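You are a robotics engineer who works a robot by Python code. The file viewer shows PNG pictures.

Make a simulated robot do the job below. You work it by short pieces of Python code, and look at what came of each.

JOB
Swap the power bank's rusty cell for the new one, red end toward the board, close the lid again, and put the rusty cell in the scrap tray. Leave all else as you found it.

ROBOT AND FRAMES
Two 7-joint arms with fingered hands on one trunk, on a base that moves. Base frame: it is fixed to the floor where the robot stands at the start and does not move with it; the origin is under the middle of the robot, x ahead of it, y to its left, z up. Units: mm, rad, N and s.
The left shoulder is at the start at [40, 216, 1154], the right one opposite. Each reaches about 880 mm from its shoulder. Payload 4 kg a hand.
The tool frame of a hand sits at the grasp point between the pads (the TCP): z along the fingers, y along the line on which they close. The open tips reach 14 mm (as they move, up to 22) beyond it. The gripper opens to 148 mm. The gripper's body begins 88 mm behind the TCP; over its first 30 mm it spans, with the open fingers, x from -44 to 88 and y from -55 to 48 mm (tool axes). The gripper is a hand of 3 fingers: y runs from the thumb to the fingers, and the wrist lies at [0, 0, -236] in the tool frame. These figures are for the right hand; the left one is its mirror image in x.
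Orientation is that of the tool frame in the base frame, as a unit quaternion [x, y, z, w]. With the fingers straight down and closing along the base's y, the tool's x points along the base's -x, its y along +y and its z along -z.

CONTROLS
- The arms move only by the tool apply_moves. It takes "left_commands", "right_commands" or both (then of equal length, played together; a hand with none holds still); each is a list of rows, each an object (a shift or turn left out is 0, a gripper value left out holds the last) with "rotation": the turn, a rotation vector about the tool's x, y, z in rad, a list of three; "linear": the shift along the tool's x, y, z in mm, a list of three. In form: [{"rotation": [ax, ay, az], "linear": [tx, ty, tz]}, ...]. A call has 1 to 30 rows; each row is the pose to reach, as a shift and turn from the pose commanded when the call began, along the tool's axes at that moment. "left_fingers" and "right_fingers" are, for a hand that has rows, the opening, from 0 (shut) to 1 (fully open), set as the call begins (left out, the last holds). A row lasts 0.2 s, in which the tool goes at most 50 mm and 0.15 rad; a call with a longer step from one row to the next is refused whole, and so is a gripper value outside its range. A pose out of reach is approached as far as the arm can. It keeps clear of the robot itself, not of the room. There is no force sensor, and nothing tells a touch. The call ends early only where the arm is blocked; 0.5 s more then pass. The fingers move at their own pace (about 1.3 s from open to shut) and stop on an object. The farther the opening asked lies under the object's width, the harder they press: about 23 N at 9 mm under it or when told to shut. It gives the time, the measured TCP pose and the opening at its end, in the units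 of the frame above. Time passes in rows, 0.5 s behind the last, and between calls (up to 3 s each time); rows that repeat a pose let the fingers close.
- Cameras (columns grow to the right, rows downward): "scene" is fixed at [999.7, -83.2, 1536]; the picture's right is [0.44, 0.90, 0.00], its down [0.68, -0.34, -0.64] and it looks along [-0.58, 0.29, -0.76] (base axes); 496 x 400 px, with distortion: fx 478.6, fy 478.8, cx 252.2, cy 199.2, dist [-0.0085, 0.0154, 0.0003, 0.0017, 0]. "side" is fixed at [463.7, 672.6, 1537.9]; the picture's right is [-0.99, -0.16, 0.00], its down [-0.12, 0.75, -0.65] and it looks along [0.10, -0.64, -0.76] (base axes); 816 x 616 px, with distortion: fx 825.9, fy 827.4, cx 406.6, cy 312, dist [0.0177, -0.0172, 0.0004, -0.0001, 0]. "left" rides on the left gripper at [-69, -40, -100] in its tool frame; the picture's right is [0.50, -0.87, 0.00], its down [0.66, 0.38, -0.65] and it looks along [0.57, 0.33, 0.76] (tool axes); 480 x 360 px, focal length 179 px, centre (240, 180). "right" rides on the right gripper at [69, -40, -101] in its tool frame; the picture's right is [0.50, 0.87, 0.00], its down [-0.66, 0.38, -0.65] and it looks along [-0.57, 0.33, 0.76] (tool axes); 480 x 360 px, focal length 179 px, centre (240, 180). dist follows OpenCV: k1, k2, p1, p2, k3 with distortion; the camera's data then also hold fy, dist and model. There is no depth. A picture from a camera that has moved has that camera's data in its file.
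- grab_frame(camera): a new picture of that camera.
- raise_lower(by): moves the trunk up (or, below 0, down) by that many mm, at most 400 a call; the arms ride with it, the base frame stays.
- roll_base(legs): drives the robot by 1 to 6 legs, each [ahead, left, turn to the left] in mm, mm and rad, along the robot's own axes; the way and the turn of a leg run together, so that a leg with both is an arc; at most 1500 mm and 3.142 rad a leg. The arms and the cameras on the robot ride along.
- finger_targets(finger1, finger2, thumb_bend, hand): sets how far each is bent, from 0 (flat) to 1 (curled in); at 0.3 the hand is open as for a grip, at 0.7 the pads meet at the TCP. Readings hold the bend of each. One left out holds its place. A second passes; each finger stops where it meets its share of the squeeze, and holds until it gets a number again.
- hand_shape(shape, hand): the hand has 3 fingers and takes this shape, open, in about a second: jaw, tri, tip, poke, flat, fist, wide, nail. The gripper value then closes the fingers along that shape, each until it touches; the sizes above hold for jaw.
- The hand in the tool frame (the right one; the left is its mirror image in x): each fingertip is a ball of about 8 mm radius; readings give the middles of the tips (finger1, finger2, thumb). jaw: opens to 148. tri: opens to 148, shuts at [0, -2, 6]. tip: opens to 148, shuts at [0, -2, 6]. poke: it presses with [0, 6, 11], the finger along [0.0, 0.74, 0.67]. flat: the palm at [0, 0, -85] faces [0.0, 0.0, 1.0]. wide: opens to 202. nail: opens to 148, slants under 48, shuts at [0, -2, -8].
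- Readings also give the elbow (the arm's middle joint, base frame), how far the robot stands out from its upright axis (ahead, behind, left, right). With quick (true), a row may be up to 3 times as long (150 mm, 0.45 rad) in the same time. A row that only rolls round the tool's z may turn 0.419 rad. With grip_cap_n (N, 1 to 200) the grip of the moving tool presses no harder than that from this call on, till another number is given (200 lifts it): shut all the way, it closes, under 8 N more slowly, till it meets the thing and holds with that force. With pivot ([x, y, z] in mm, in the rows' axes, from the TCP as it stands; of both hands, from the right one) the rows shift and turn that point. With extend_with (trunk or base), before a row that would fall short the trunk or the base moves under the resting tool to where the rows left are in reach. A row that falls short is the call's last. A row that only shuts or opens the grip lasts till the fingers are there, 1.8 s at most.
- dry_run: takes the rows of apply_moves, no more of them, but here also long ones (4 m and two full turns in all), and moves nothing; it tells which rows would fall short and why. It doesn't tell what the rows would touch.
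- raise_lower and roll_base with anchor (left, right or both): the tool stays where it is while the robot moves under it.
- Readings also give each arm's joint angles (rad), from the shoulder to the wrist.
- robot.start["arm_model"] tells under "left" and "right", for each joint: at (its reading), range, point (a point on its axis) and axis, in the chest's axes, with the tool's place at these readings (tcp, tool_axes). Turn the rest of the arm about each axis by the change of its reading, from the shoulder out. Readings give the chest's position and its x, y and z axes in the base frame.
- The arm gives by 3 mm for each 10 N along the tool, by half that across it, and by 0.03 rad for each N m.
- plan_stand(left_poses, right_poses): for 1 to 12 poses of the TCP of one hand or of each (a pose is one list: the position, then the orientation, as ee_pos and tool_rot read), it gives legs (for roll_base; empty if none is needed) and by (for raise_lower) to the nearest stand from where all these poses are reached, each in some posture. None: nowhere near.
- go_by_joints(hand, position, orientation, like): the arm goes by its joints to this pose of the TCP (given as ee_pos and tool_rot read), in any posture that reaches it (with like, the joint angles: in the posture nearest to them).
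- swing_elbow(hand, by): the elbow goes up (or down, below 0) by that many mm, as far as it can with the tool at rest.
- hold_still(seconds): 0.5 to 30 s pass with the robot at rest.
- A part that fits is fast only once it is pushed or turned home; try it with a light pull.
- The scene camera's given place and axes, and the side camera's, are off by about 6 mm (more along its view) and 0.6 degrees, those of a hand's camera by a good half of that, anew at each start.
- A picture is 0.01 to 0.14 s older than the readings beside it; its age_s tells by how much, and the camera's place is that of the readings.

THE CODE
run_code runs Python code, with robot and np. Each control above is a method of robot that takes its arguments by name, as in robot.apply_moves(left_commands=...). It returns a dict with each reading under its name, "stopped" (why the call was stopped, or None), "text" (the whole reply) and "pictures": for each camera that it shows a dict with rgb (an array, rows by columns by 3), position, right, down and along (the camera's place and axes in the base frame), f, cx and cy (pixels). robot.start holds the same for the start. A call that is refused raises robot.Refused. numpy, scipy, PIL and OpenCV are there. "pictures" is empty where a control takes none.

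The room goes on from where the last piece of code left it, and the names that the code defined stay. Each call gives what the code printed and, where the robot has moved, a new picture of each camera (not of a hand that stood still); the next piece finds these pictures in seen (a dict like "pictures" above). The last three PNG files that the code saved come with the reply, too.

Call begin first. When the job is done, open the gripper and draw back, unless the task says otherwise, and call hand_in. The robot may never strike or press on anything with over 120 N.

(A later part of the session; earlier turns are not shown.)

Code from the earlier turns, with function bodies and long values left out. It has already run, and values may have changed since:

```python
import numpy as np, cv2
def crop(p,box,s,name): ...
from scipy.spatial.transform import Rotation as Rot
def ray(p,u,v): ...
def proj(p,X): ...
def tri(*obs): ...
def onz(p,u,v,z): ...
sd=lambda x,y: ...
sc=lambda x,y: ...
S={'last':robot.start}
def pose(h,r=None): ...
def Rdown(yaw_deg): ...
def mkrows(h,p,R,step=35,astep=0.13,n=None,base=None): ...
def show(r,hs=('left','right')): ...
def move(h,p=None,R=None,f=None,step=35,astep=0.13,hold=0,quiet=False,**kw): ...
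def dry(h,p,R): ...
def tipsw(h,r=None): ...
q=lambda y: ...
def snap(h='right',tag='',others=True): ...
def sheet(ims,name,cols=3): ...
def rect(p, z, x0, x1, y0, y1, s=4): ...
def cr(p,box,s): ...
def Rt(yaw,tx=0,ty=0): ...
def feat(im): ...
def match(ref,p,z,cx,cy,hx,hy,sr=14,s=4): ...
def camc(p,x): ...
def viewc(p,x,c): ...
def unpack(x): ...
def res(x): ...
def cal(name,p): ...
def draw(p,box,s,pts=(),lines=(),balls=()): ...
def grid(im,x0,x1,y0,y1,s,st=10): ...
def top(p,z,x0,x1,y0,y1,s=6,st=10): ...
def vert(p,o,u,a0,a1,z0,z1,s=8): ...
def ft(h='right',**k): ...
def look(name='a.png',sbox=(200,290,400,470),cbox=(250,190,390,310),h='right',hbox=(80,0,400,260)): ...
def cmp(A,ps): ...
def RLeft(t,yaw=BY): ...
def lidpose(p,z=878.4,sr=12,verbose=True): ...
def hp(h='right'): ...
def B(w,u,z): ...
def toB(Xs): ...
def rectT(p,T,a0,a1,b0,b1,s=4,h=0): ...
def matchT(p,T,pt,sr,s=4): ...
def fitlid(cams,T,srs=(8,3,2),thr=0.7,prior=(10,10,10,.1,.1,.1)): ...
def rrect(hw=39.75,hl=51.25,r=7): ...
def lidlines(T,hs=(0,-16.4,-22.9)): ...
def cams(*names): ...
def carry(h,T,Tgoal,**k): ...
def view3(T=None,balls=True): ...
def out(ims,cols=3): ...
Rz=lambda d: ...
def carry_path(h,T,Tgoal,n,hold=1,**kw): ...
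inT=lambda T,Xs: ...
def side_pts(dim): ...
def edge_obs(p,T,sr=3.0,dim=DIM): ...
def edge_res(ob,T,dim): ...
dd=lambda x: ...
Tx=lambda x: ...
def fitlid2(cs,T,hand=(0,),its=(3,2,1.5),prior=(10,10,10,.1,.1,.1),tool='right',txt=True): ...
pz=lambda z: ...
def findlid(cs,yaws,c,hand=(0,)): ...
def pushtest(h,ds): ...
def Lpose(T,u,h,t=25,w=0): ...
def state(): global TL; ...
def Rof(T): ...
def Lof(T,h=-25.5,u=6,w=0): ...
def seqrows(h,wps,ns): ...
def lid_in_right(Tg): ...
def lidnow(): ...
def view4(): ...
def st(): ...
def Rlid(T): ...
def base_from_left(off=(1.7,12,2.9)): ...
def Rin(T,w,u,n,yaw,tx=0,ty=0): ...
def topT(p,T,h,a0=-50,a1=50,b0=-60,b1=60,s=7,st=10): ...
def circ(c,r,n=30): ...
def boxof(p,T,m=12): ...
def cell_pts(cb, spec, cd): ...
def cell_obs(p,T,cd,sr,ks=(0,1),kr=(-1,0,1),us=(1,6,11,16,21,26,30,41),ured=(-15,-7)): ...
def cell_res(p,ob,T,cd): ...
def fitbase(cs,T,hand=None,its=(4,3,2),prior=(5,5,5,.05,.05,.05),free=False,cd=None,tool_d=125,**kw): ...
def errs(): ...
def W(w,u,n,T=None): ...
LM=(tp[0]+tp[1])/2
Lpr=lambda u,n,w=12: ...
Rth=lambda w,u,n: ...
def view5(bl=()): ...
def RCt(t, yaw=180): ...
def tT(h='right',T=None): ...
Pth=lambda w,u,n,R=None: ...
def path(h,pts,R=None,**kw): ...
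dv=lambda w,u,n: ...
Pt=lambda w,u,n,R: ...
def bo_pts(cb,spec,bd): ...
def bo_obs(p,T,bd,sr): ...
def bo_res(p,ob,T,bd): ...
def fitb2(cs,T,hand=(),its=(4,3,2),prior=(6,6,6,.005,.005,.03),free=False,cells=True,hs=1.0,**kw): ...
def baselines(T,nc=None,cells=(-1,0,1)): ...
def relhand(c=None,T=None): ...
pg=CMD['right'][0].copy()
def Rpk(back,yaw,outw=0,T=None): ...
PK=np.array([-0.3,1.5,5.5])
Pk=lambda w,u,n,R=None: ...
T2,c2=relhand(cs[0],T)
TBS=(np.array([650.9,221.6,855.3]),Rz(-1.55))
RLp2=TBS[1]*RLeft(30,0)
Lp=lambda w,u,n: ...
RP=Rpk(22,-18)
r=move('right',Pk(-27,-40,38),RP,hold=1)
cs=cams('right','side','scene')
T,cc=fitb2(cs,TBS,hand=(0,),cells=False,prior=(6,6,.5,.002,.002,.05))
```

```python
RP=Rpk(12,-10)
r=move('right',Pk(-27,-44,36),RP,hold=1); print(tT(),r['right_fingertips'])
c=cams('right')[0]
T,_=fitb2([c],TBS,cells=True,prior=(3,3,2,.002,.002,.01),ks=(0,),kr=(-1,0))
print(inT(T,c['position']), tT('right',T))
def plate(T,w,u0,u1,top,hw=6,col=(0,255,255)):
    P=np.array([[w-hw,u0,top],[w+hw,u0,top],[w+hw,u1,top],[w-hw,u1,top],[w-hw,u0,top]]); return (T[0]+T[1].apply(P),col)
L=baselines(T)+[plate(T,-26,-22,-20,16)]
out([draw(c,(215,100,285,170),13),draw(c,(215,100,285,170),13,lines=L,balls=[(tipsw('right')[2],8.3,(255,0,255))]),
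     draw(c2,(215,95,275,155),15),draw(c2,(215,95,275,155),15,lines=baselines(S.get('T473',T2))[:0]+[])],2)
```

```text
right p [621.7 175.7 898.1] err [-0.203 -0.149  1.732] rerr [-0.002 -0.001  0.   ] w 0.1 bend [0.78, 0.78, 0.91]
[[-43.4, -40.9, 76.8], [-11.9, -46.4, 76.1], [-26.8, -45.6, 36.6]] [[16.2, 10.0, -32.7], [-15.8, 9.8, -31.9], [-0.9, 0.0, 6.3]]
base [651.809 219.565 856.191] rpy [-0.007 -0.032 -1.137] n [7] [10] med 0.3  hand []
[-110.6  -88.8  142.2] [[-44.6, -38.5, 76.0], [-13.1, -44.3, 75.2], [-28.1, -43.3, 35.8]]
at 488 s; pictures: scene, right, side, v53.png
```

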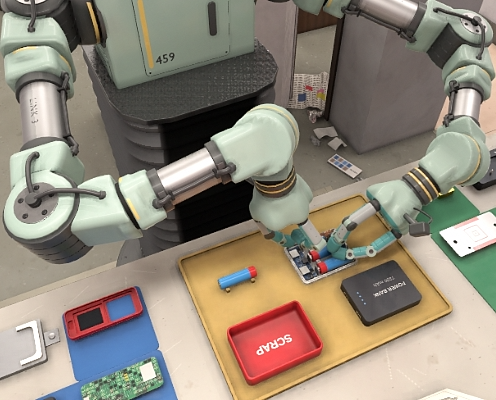

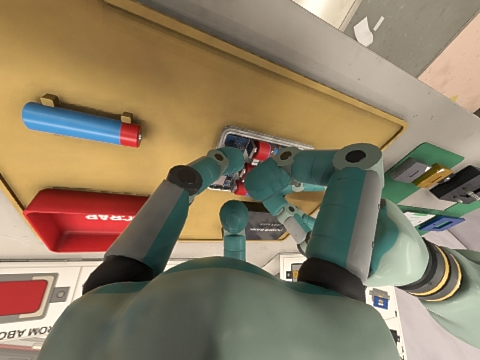

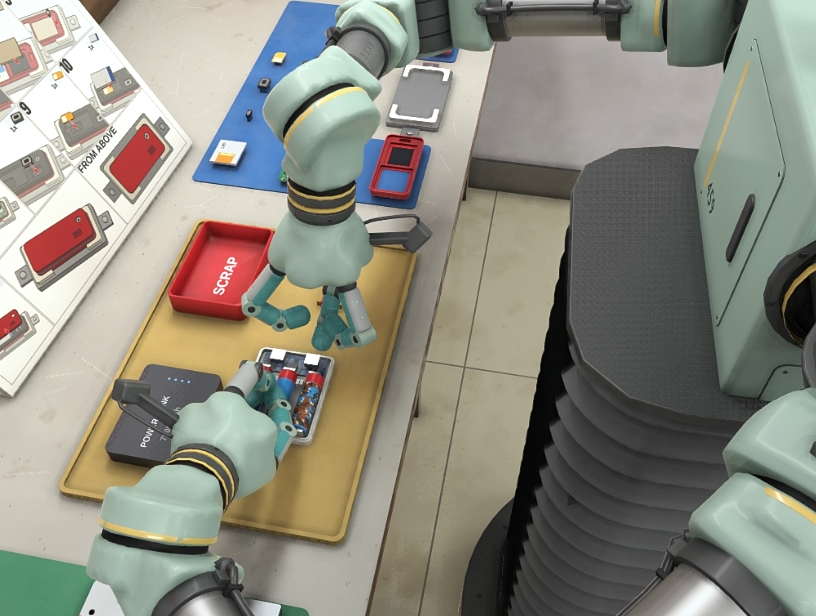

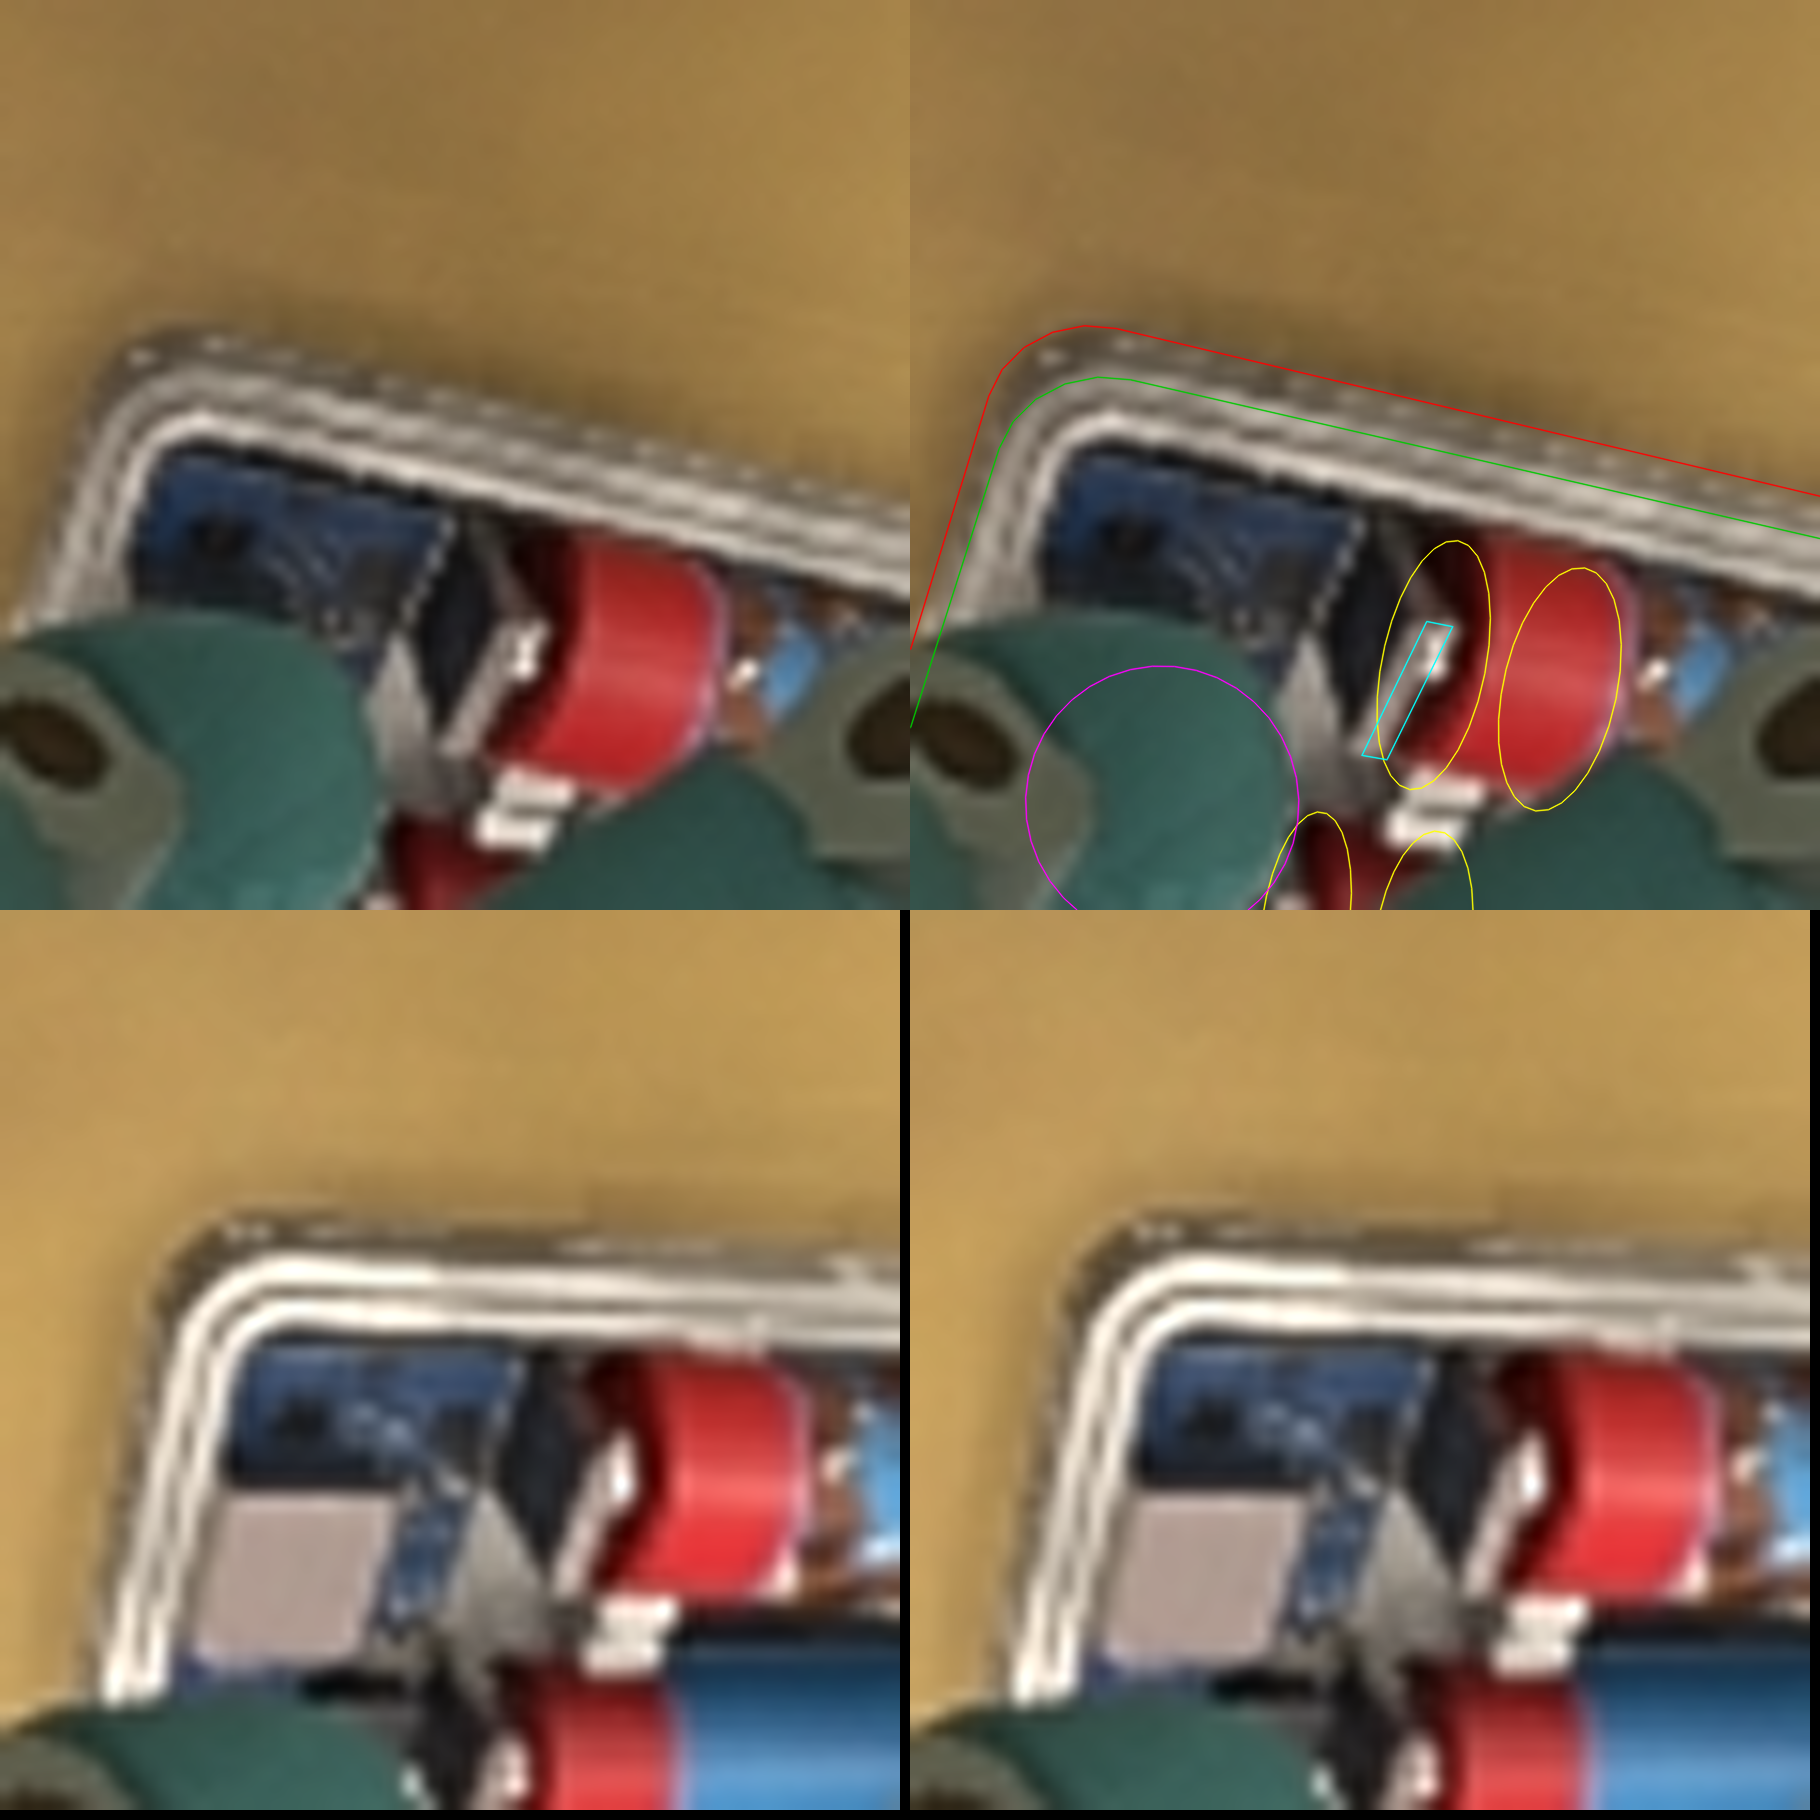

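```python
PK=np.array([-0.7,0.5,6.0])
r=move('right',Pk(-26,-32,28),RP,hold=0); print(tT()[2])
r=move('right',Pk(-26,-30,21),RP,hold=1); print(tT()[2],r['right_fingertips'][2])
cs=cams('right','side','scene'); c=cs[0]
T,_=fitb2([c],TBS,cells=True,prior=(1.5,1.5,1,.002,.002,.01),ks=(0,),kr=(-1,0))
print(tT('right',T)[2])
def look3(cs,T=None):
    bl=[(tipsw('right')[2],8.3,(255,0,255))]
    out([draw(cs[0],(195,95,305,185),8,lines=baselines(T)+[plate(T,-26,-22,-20,16)] if T else (),balls=bl),draw(cs[1],(260,320,360,450),7,lines=baselines(TBS)[:2],balls=bl),draw(cs[2],(265,205,355,285),9,lines=baselines(TBS)[:2]),cr(cams('left')[0],(220,90,330,200),7)],2)
look3(cs,T)
```

```text
right p [622.  188.2 889.9] err [-1.01  -0.554  0.835] rerr [-0.002  0.001  0.   ] w 0.1 bend [0.78, 0.78, 0.91]
[-26.9, -33.0, 28.4]
right p [623.  190.9 881.6] err [-0.065  0.147 -0.465] rerr [-0.002 -0.001  0.   ] w 0.1 bend [0.78, 0.78, 0.91]
[-25.9, -30.3, 20.1] [-0.9, 0.0, 6.3]
base [652.044 220.827 854.918] rpy [ 0.005 -0.024 -1.797] n [6] [18] med 0.38  hand []
[-27.0, -29.7, 20.5]
at 489 s; pictures: scene, right, side, v54.png
```

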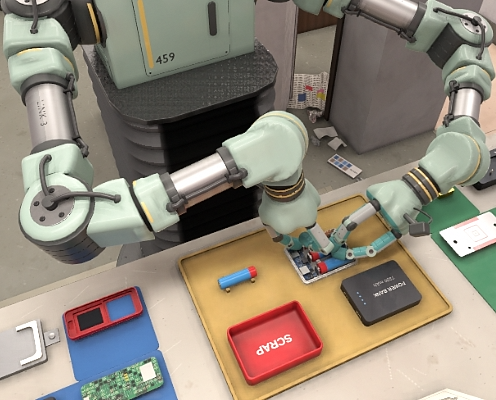

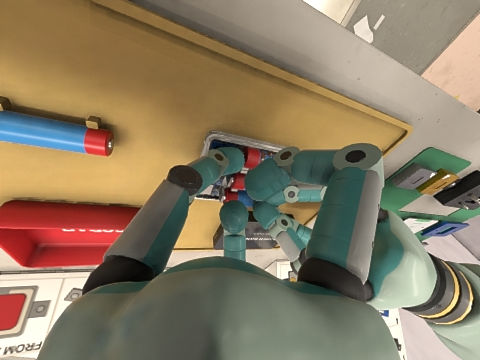

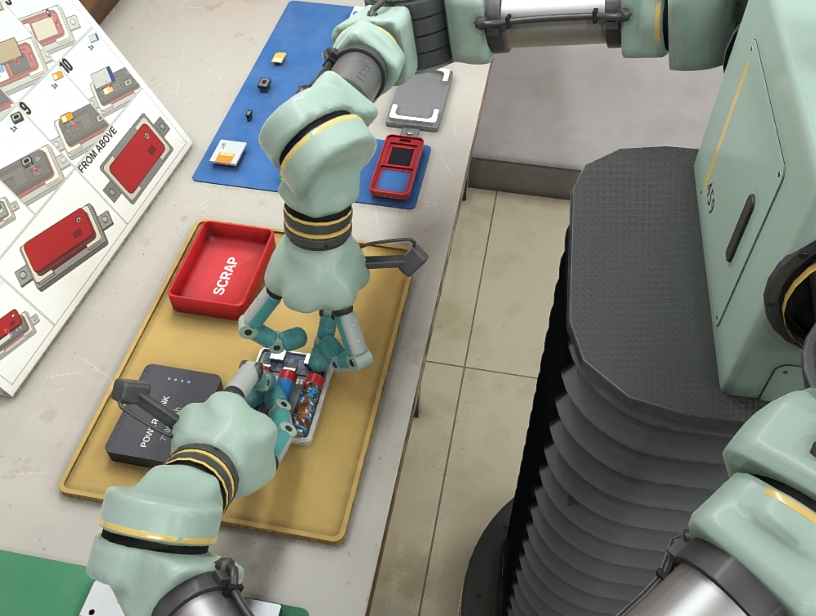

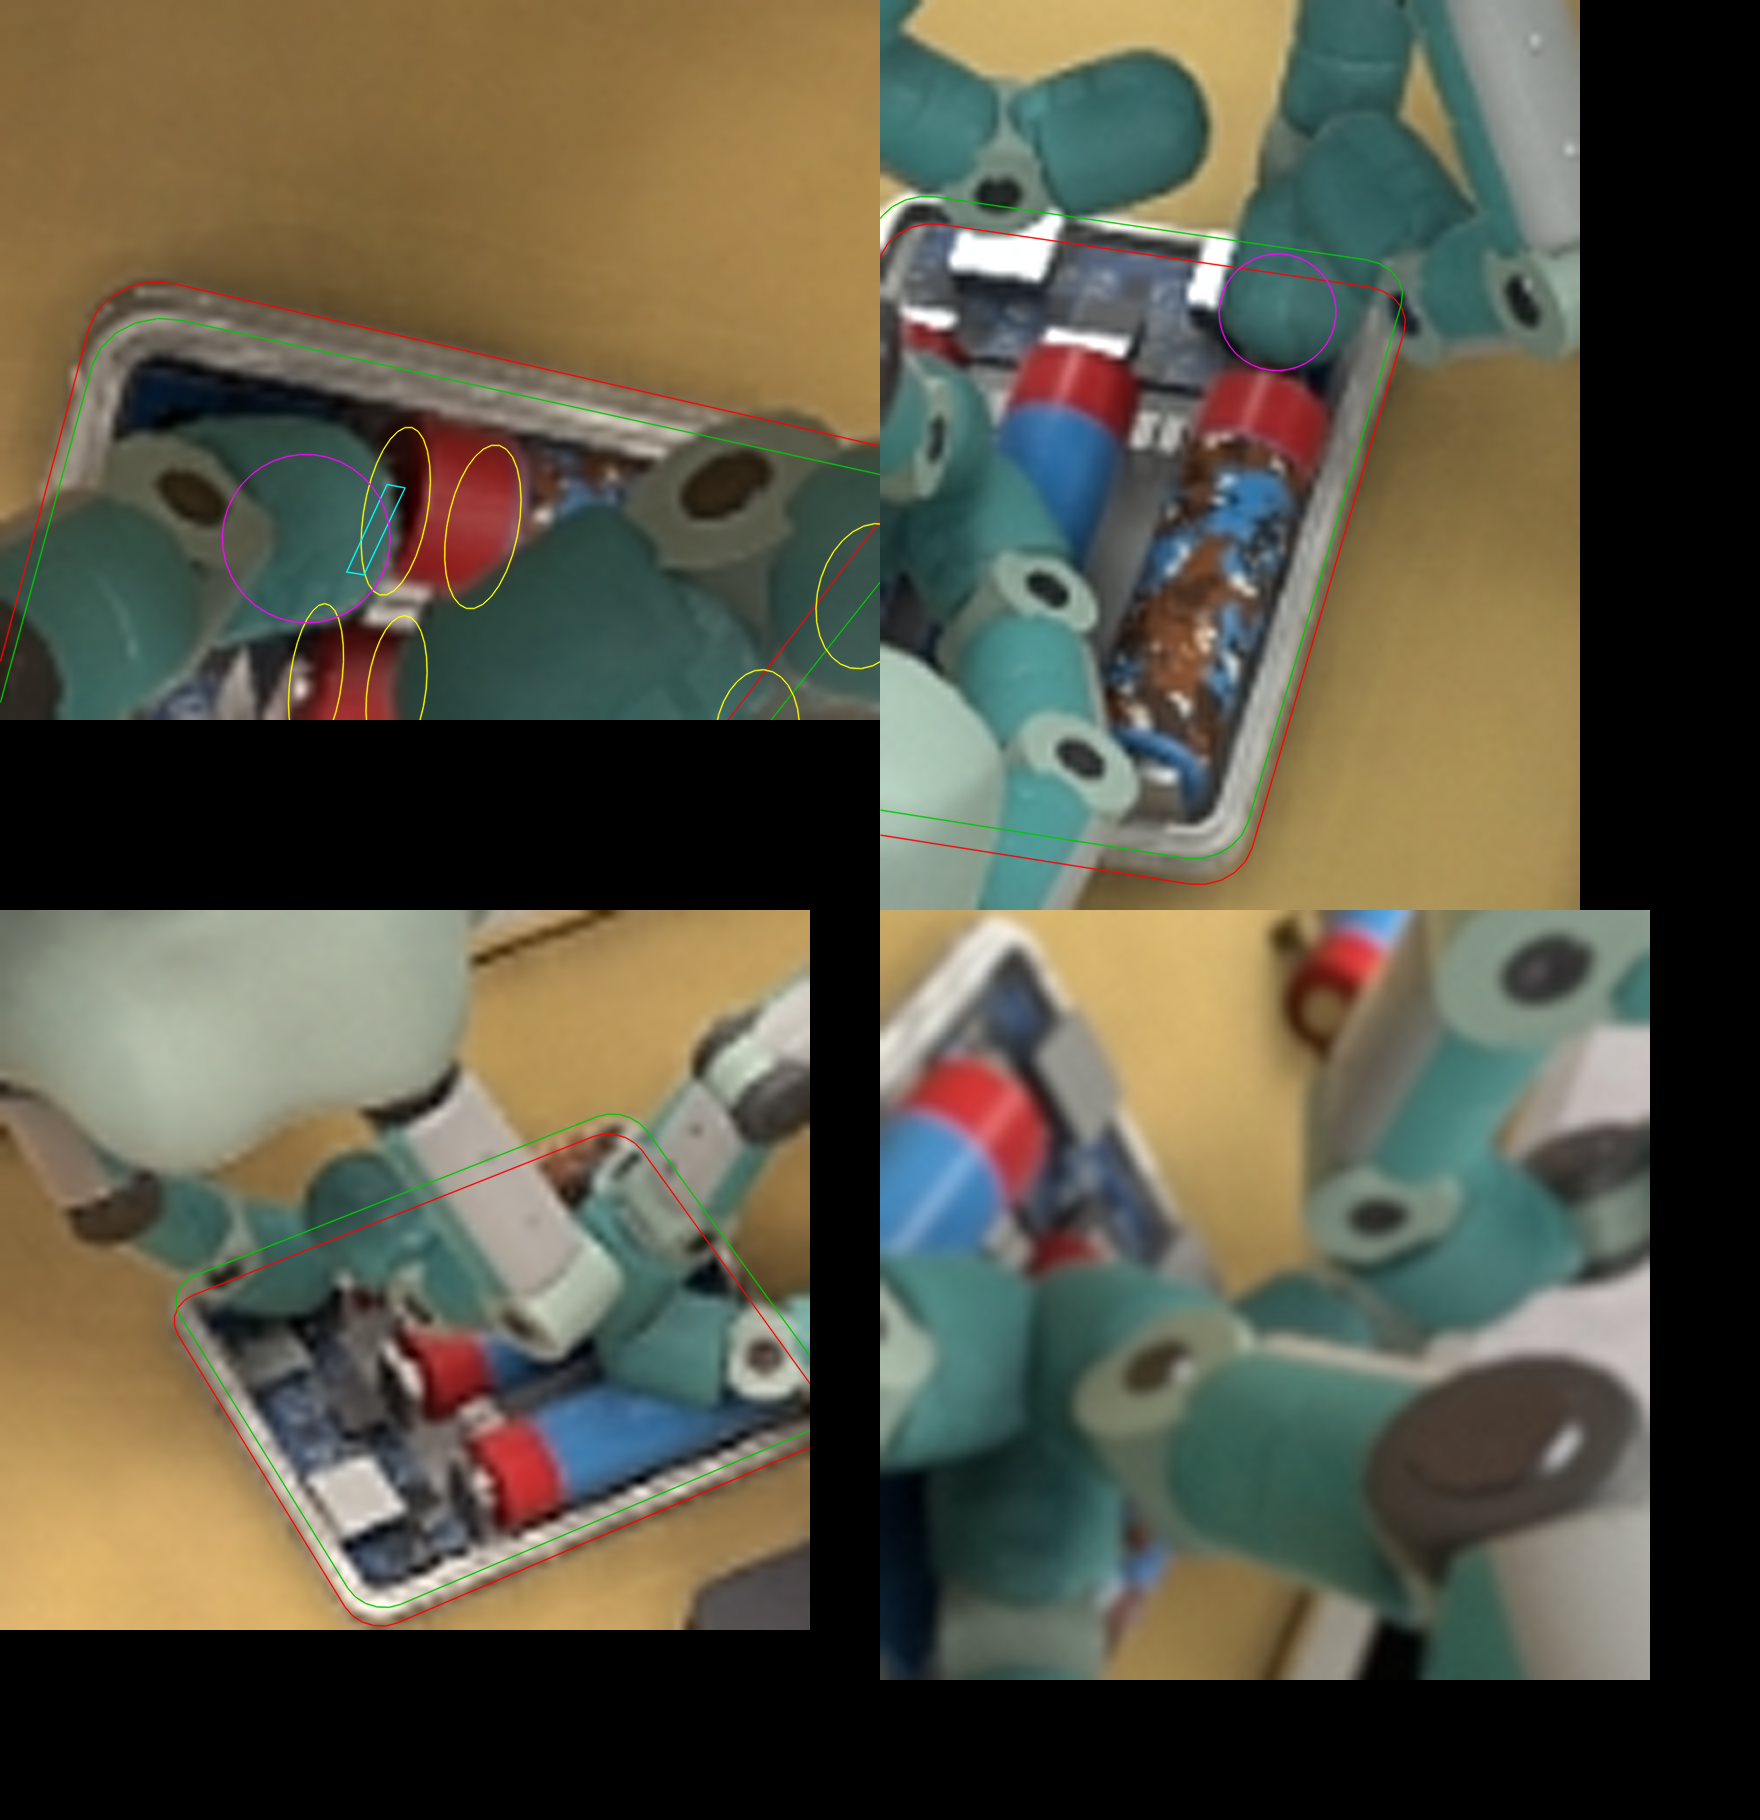

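```python
for u in (-27,-24,-21.5):
    r=move('right',Pk(-25.5,u,22.3),RP,hold=1); print(u,tT()[2],r['right_fingertips'][2])
cs=cams('right','side','scene'); c=cs[0]
T,_=fitb2([c],TBS,cells=False,prior=(1.5,1.5,1,.002,.002,.01))
print(tT('right',T)[2])
look3(cs,T)
```

```text
right p [623.2 192.8 883.4] err [-0.445 -0.938  0.035] rerr [-0.     0.001  0.   ] w 0.1 bend [0.78, 0.78, 0.9]
-27 [-25.8, -28.4, 21.9] [-0.9, 0.0, 6.3]
right p [623.4 196.  885.2] err [-0.327 -0.737  1.835] rerr [-0.002  0.001  0.   ] w 0.1 bend [0.78, 0.78, 0.89]
-24 [-27.4, -26.3, 23.6] [0.6, -1.4, 6.1]
right p [623.3 196.4 885.1] err [-0.494 -2.836  1.735] rerr [-0.008  0.002 -0.002] w 0.1 bend [0.78, 0.78, 0.88]
-21.5 [-27.5, -26.0, 23.5] [0.6, -1.4, 6.1]
base [651.623 222.122 854.589] rpy [ 0.009  0.017 -1.937] n [0] [23] med 0.21  hand []
[-28.1, -26.7, 24.2]
at 492 s; pictures: scene, right, side, v55.png
```

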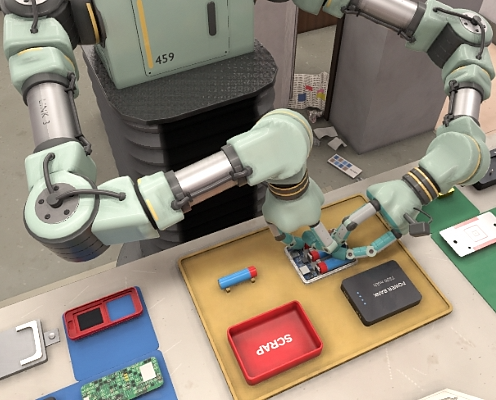

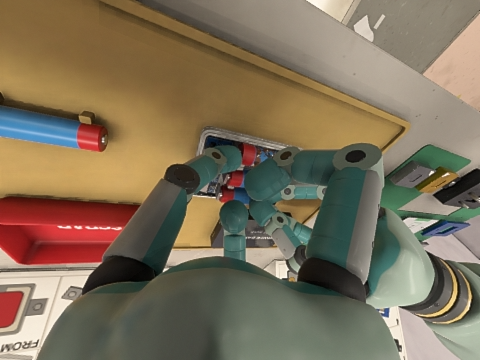

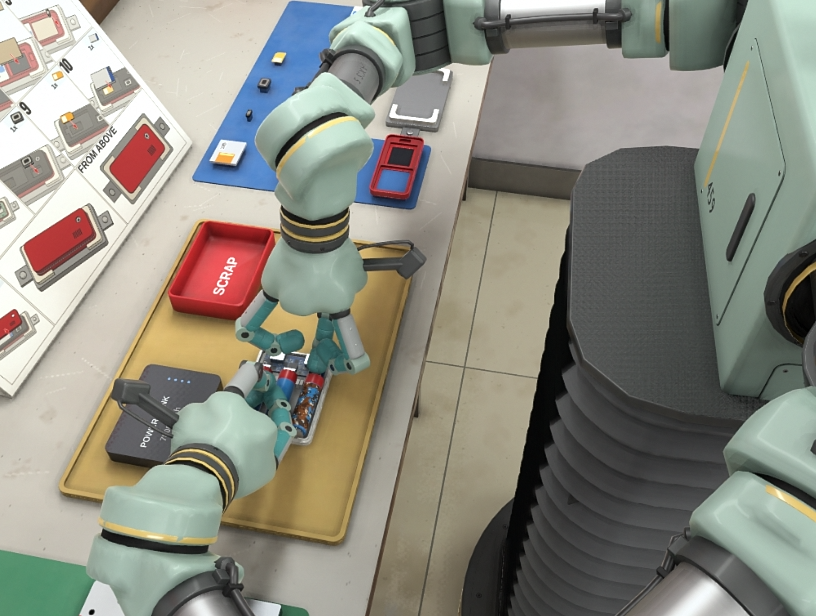

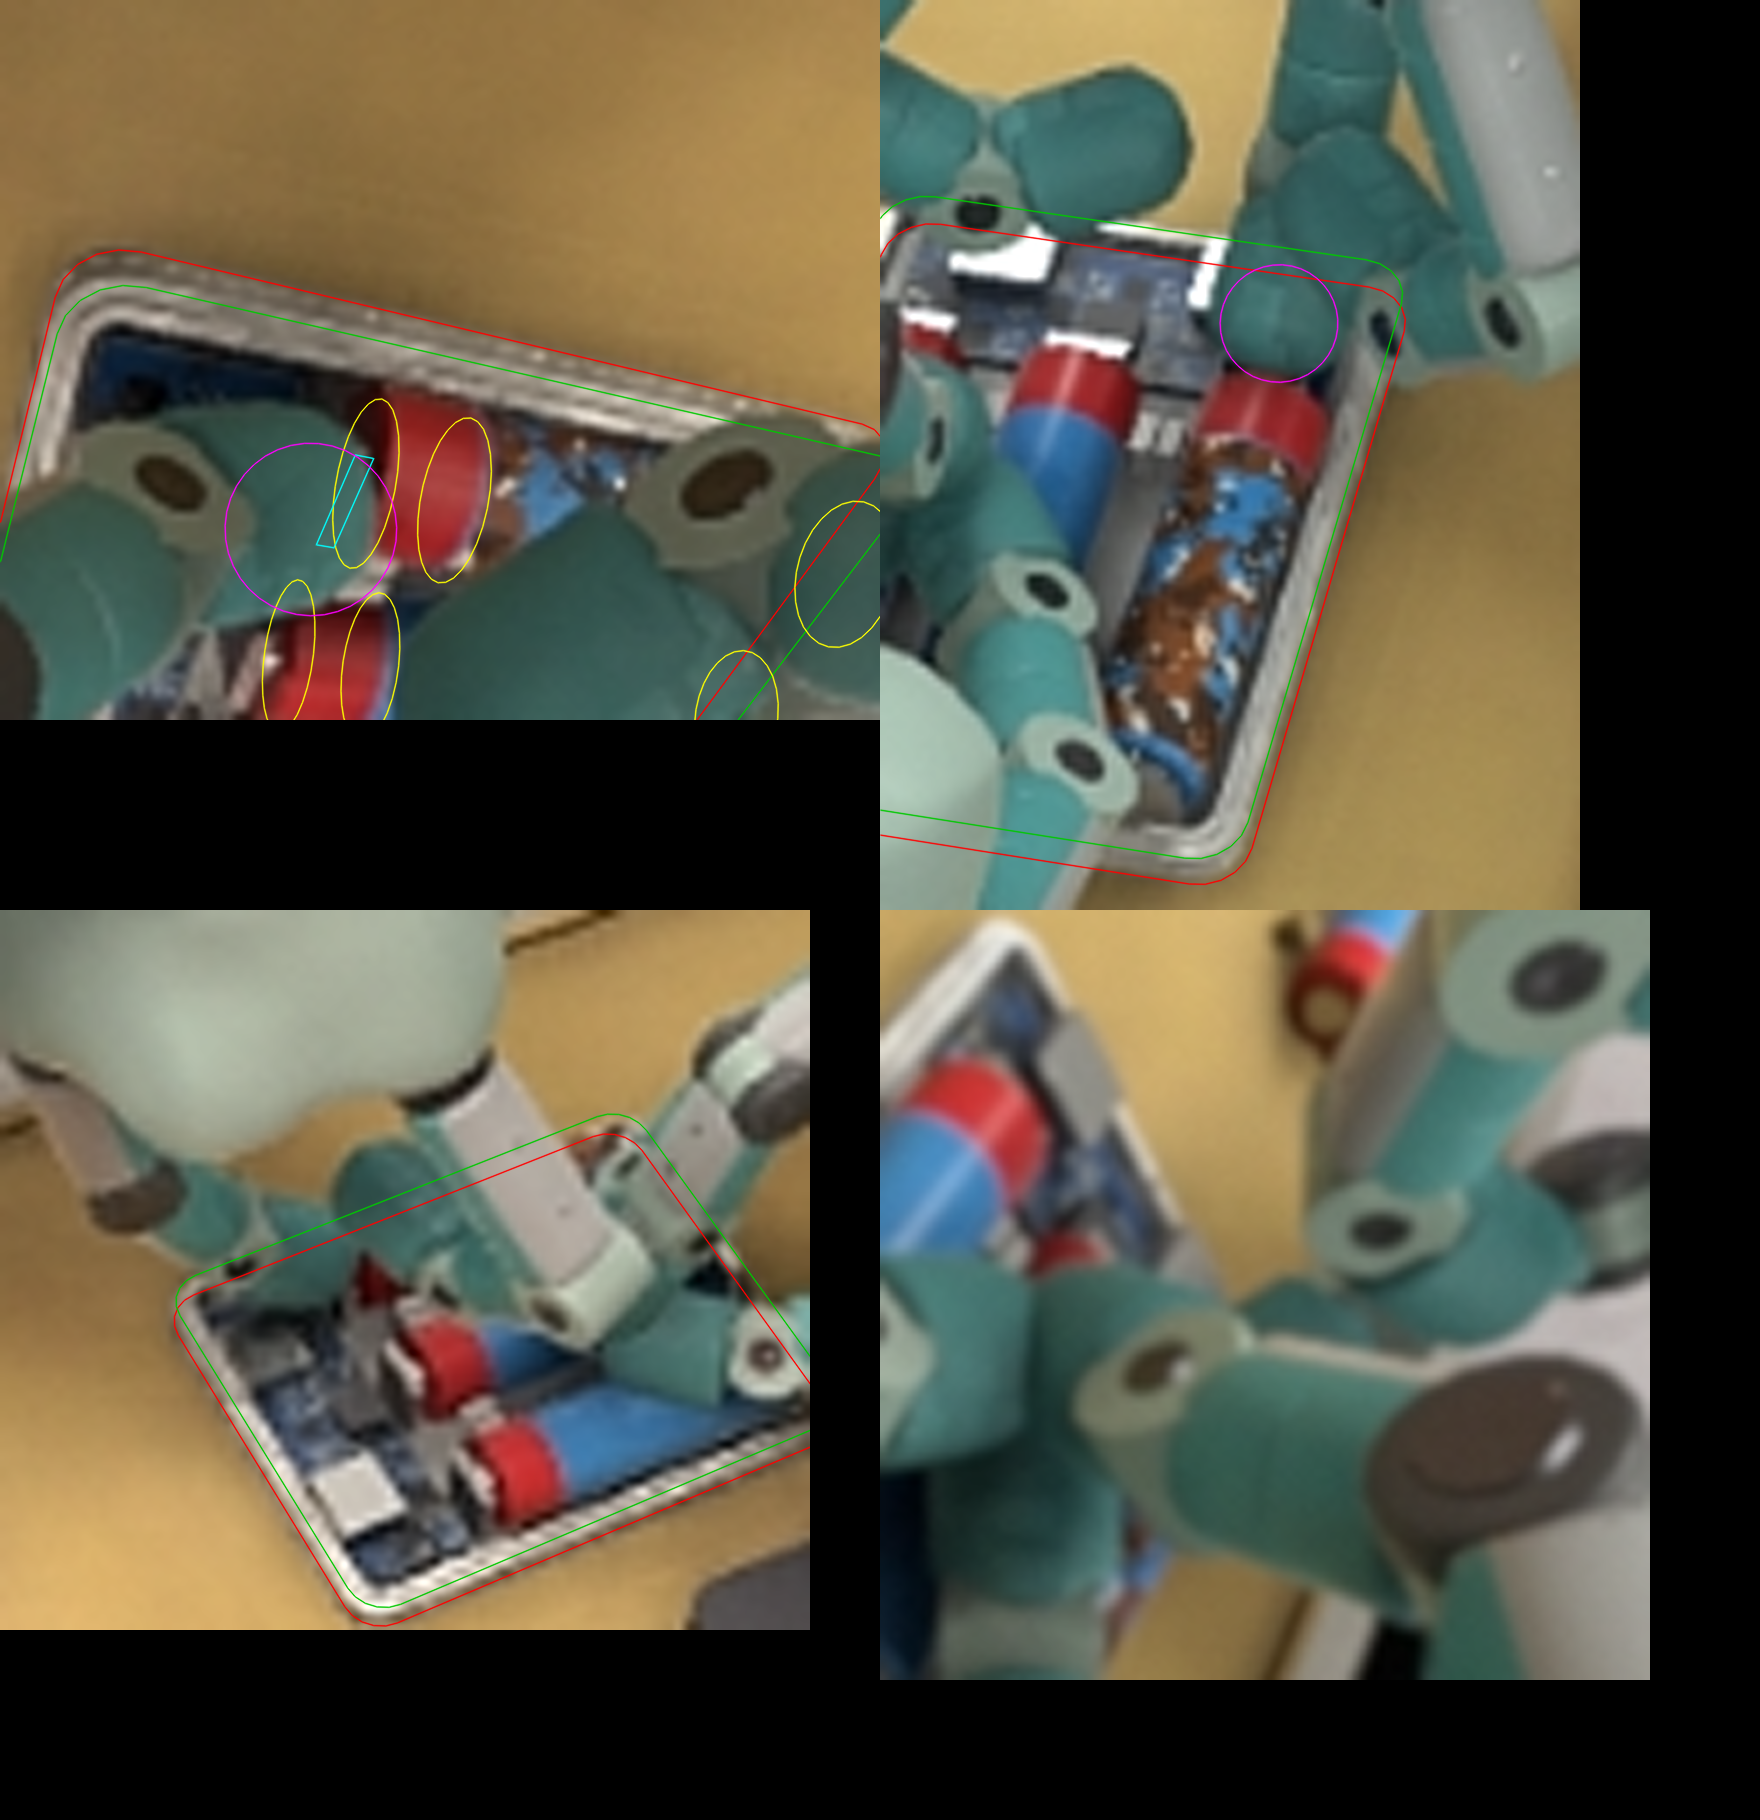

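```python
r=path('right',[Pk(-25.3,u,n) for u,n in [(-20.5,23),(-19.5,23.5),(-18.5,24),(-18.5,24)]]); print(tT()[2],r['right_fingertips'][2])
cs=cams('right','side','scene'); a1=cs
r=path('right',[Pk(-25.3,u,n) for u,n in [(-18,25.5),(-17.5,27),(-17.5,28.5),(-17.5,28.5)]]); print(tT()[2],r['right_fingertips'][2])
cs=cams('right','side','scene')
def v2(cs): return [draw(cs[0],(195,105,305,185),6),draw(cs[1],(270,335,350,450),5,lines=baselines(TBS)[:2]),draw(cs[2],(275,215,345,280),8)]
out(v2(a1)+v2(cs),3)
```

```text
right p [623.  198.9 886.2] err [-1.075 -3.33   1.135] rerr [-0.009  0.006 -0.001] w 0.1 bend [0.78, 0.78, 0.88]
[-26.8, -23.8, 23.9] [-0.6, -1.6, 6.8]
right p [623.9 201.7 889.1] err [-0.202 -1.53  -0.465] rerr [-0.008  0.004 -0.002] w 0.1 bend [0.78, 0.78, 0.92]
[-25.6, -17.6, 29.5] [-0.3, 2.2, 4.8]
at 494 s; pictures: scene, right, side, v56.png
```

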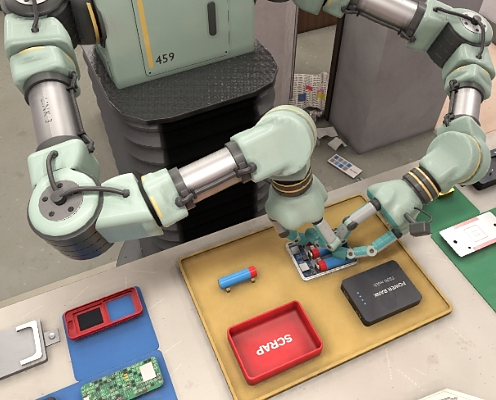

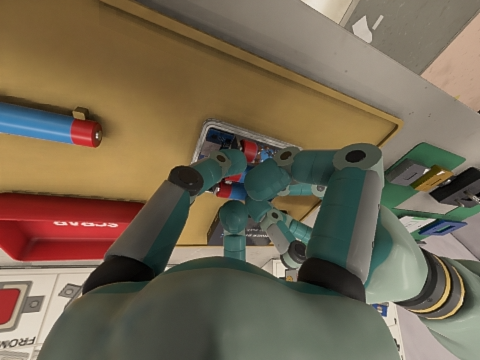

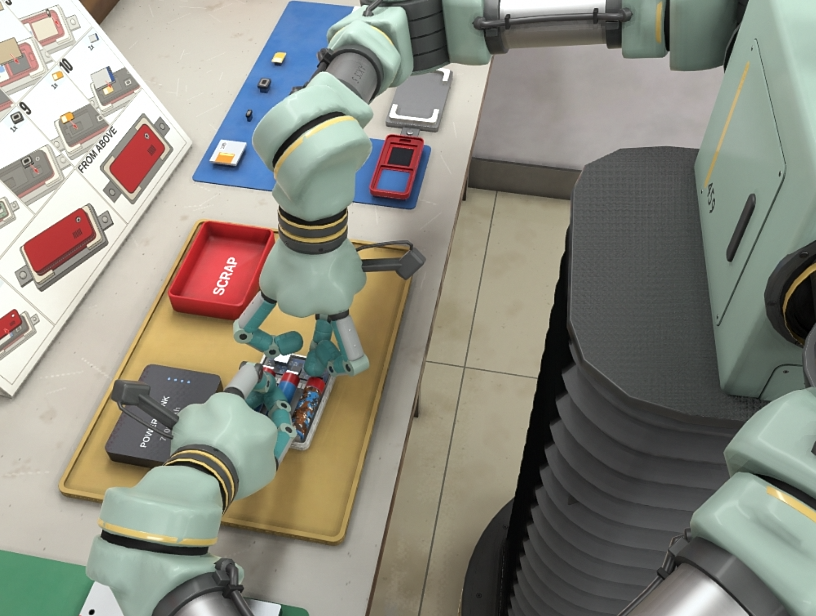

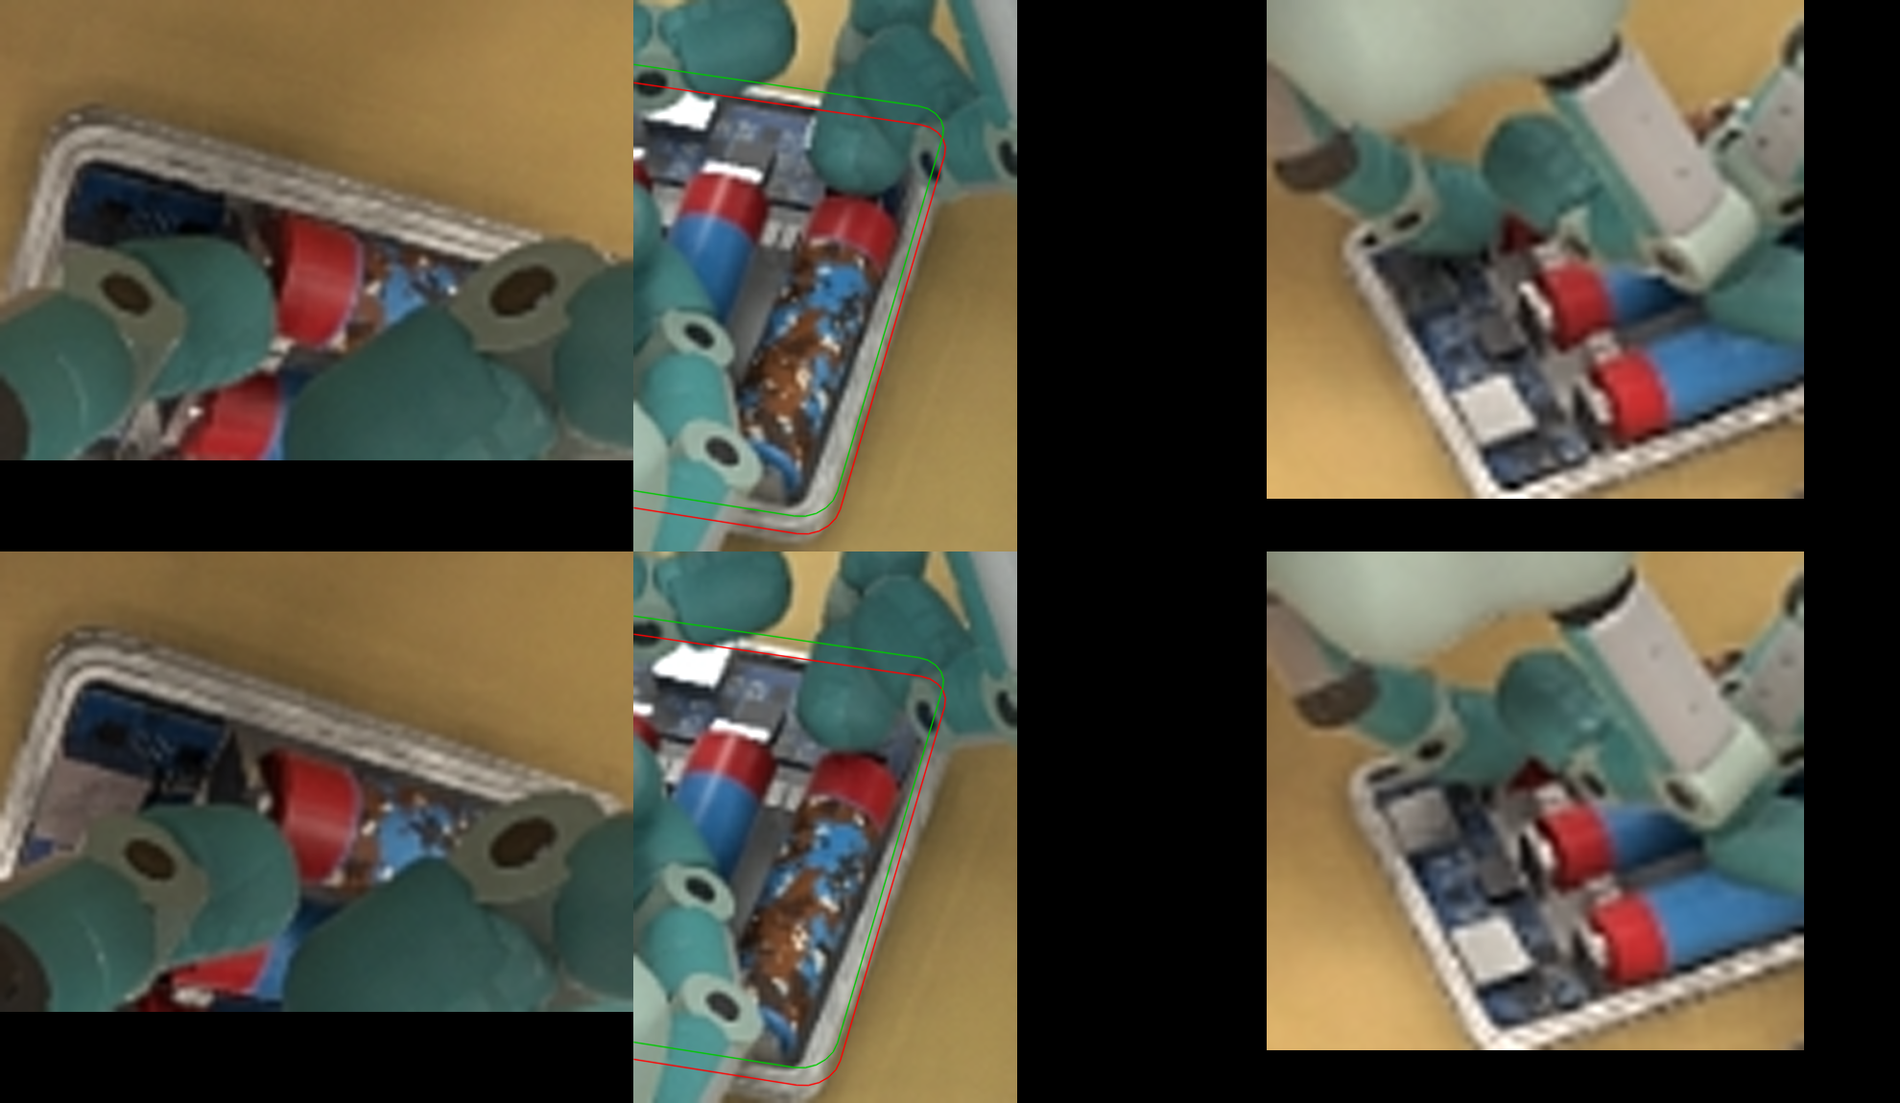

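```python
r=move('right',Pk(-26,-28,36),RP,hold=0)
RV=TBS[1]*Rdown(180)
r=move('right',W(-45,-75,90,TBS),RV,hold=0)
r=robot.hand_shape(shape='nail',hand='right'); S['last']=r; print(r['right_fingertips'],r['right_bend'],r['right_grip_width'])
ims=[]
for f in (0.33,0.2,0.12,0.0):
    r=move('right',f=f,hold=4,quiet=True); print(f,r['right_fingertips'],r['right_bend'],r['right_grip_width'])
    c=cams('right','side'); ims.append((c[0],c[1],tipsw('right')))
out([draw(a,(130,110,350,270),4,balls=[(t,8.3,(255,0,255))]) for a,b,t in ims],2)
out([draw(b,(280,250,400,350),7,balls=[(t,8.3,(255,0,255))]) for a,b,t in ims],2)
```

```text
right p [624.1 192.5 898. ] err [ 0.981 -0.252  0.935] rerr [ 0.    -0.001 -0.002] w 0.1 bend [0.78, 0.78, 0.9]
right p [604.5 147.7 946.4] err [ 0.612 -0.145  1.1  ] rerr [-0.    -0.003 -0.001] w 0.1 bend [0.78, 0.78, 0.9]
[[68.3, 39.2, 7.2], [-67.8, 39.2, 6.5], [0.4, -80.4, 6.9]] [0.32, 0.32, 0.31] 143.6
0.33 [[27.8, 16.0, -8.4], [-28.0, 16.4, -7.6], [-0.4, -32.7, -8.4]] [0.6, 0.6, 0.49] 48.9
0.2 [[19.4, 11.6, -7.2], [-18.5, 11.0, -7.0], [0.1, -22.3, -7.3]] [0.67, 0.67, 0.55] 28.8
0.12 [[14.3, 8.0, -8.7], [-14.8, 9.2, -7.3], [0.2, -16.7, -7.5]] [0.71, 0.71, 0.58] 18.0
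0.0 [[4.2, 4.3, -7.7], [-6.1, 4.1, -7.9], [-0.3, -4.6, -7.8]] [0.75, 0.75, 0.82] 0.1
at 508 s; pictures: scene, right, side, v57.png, v58.png
```

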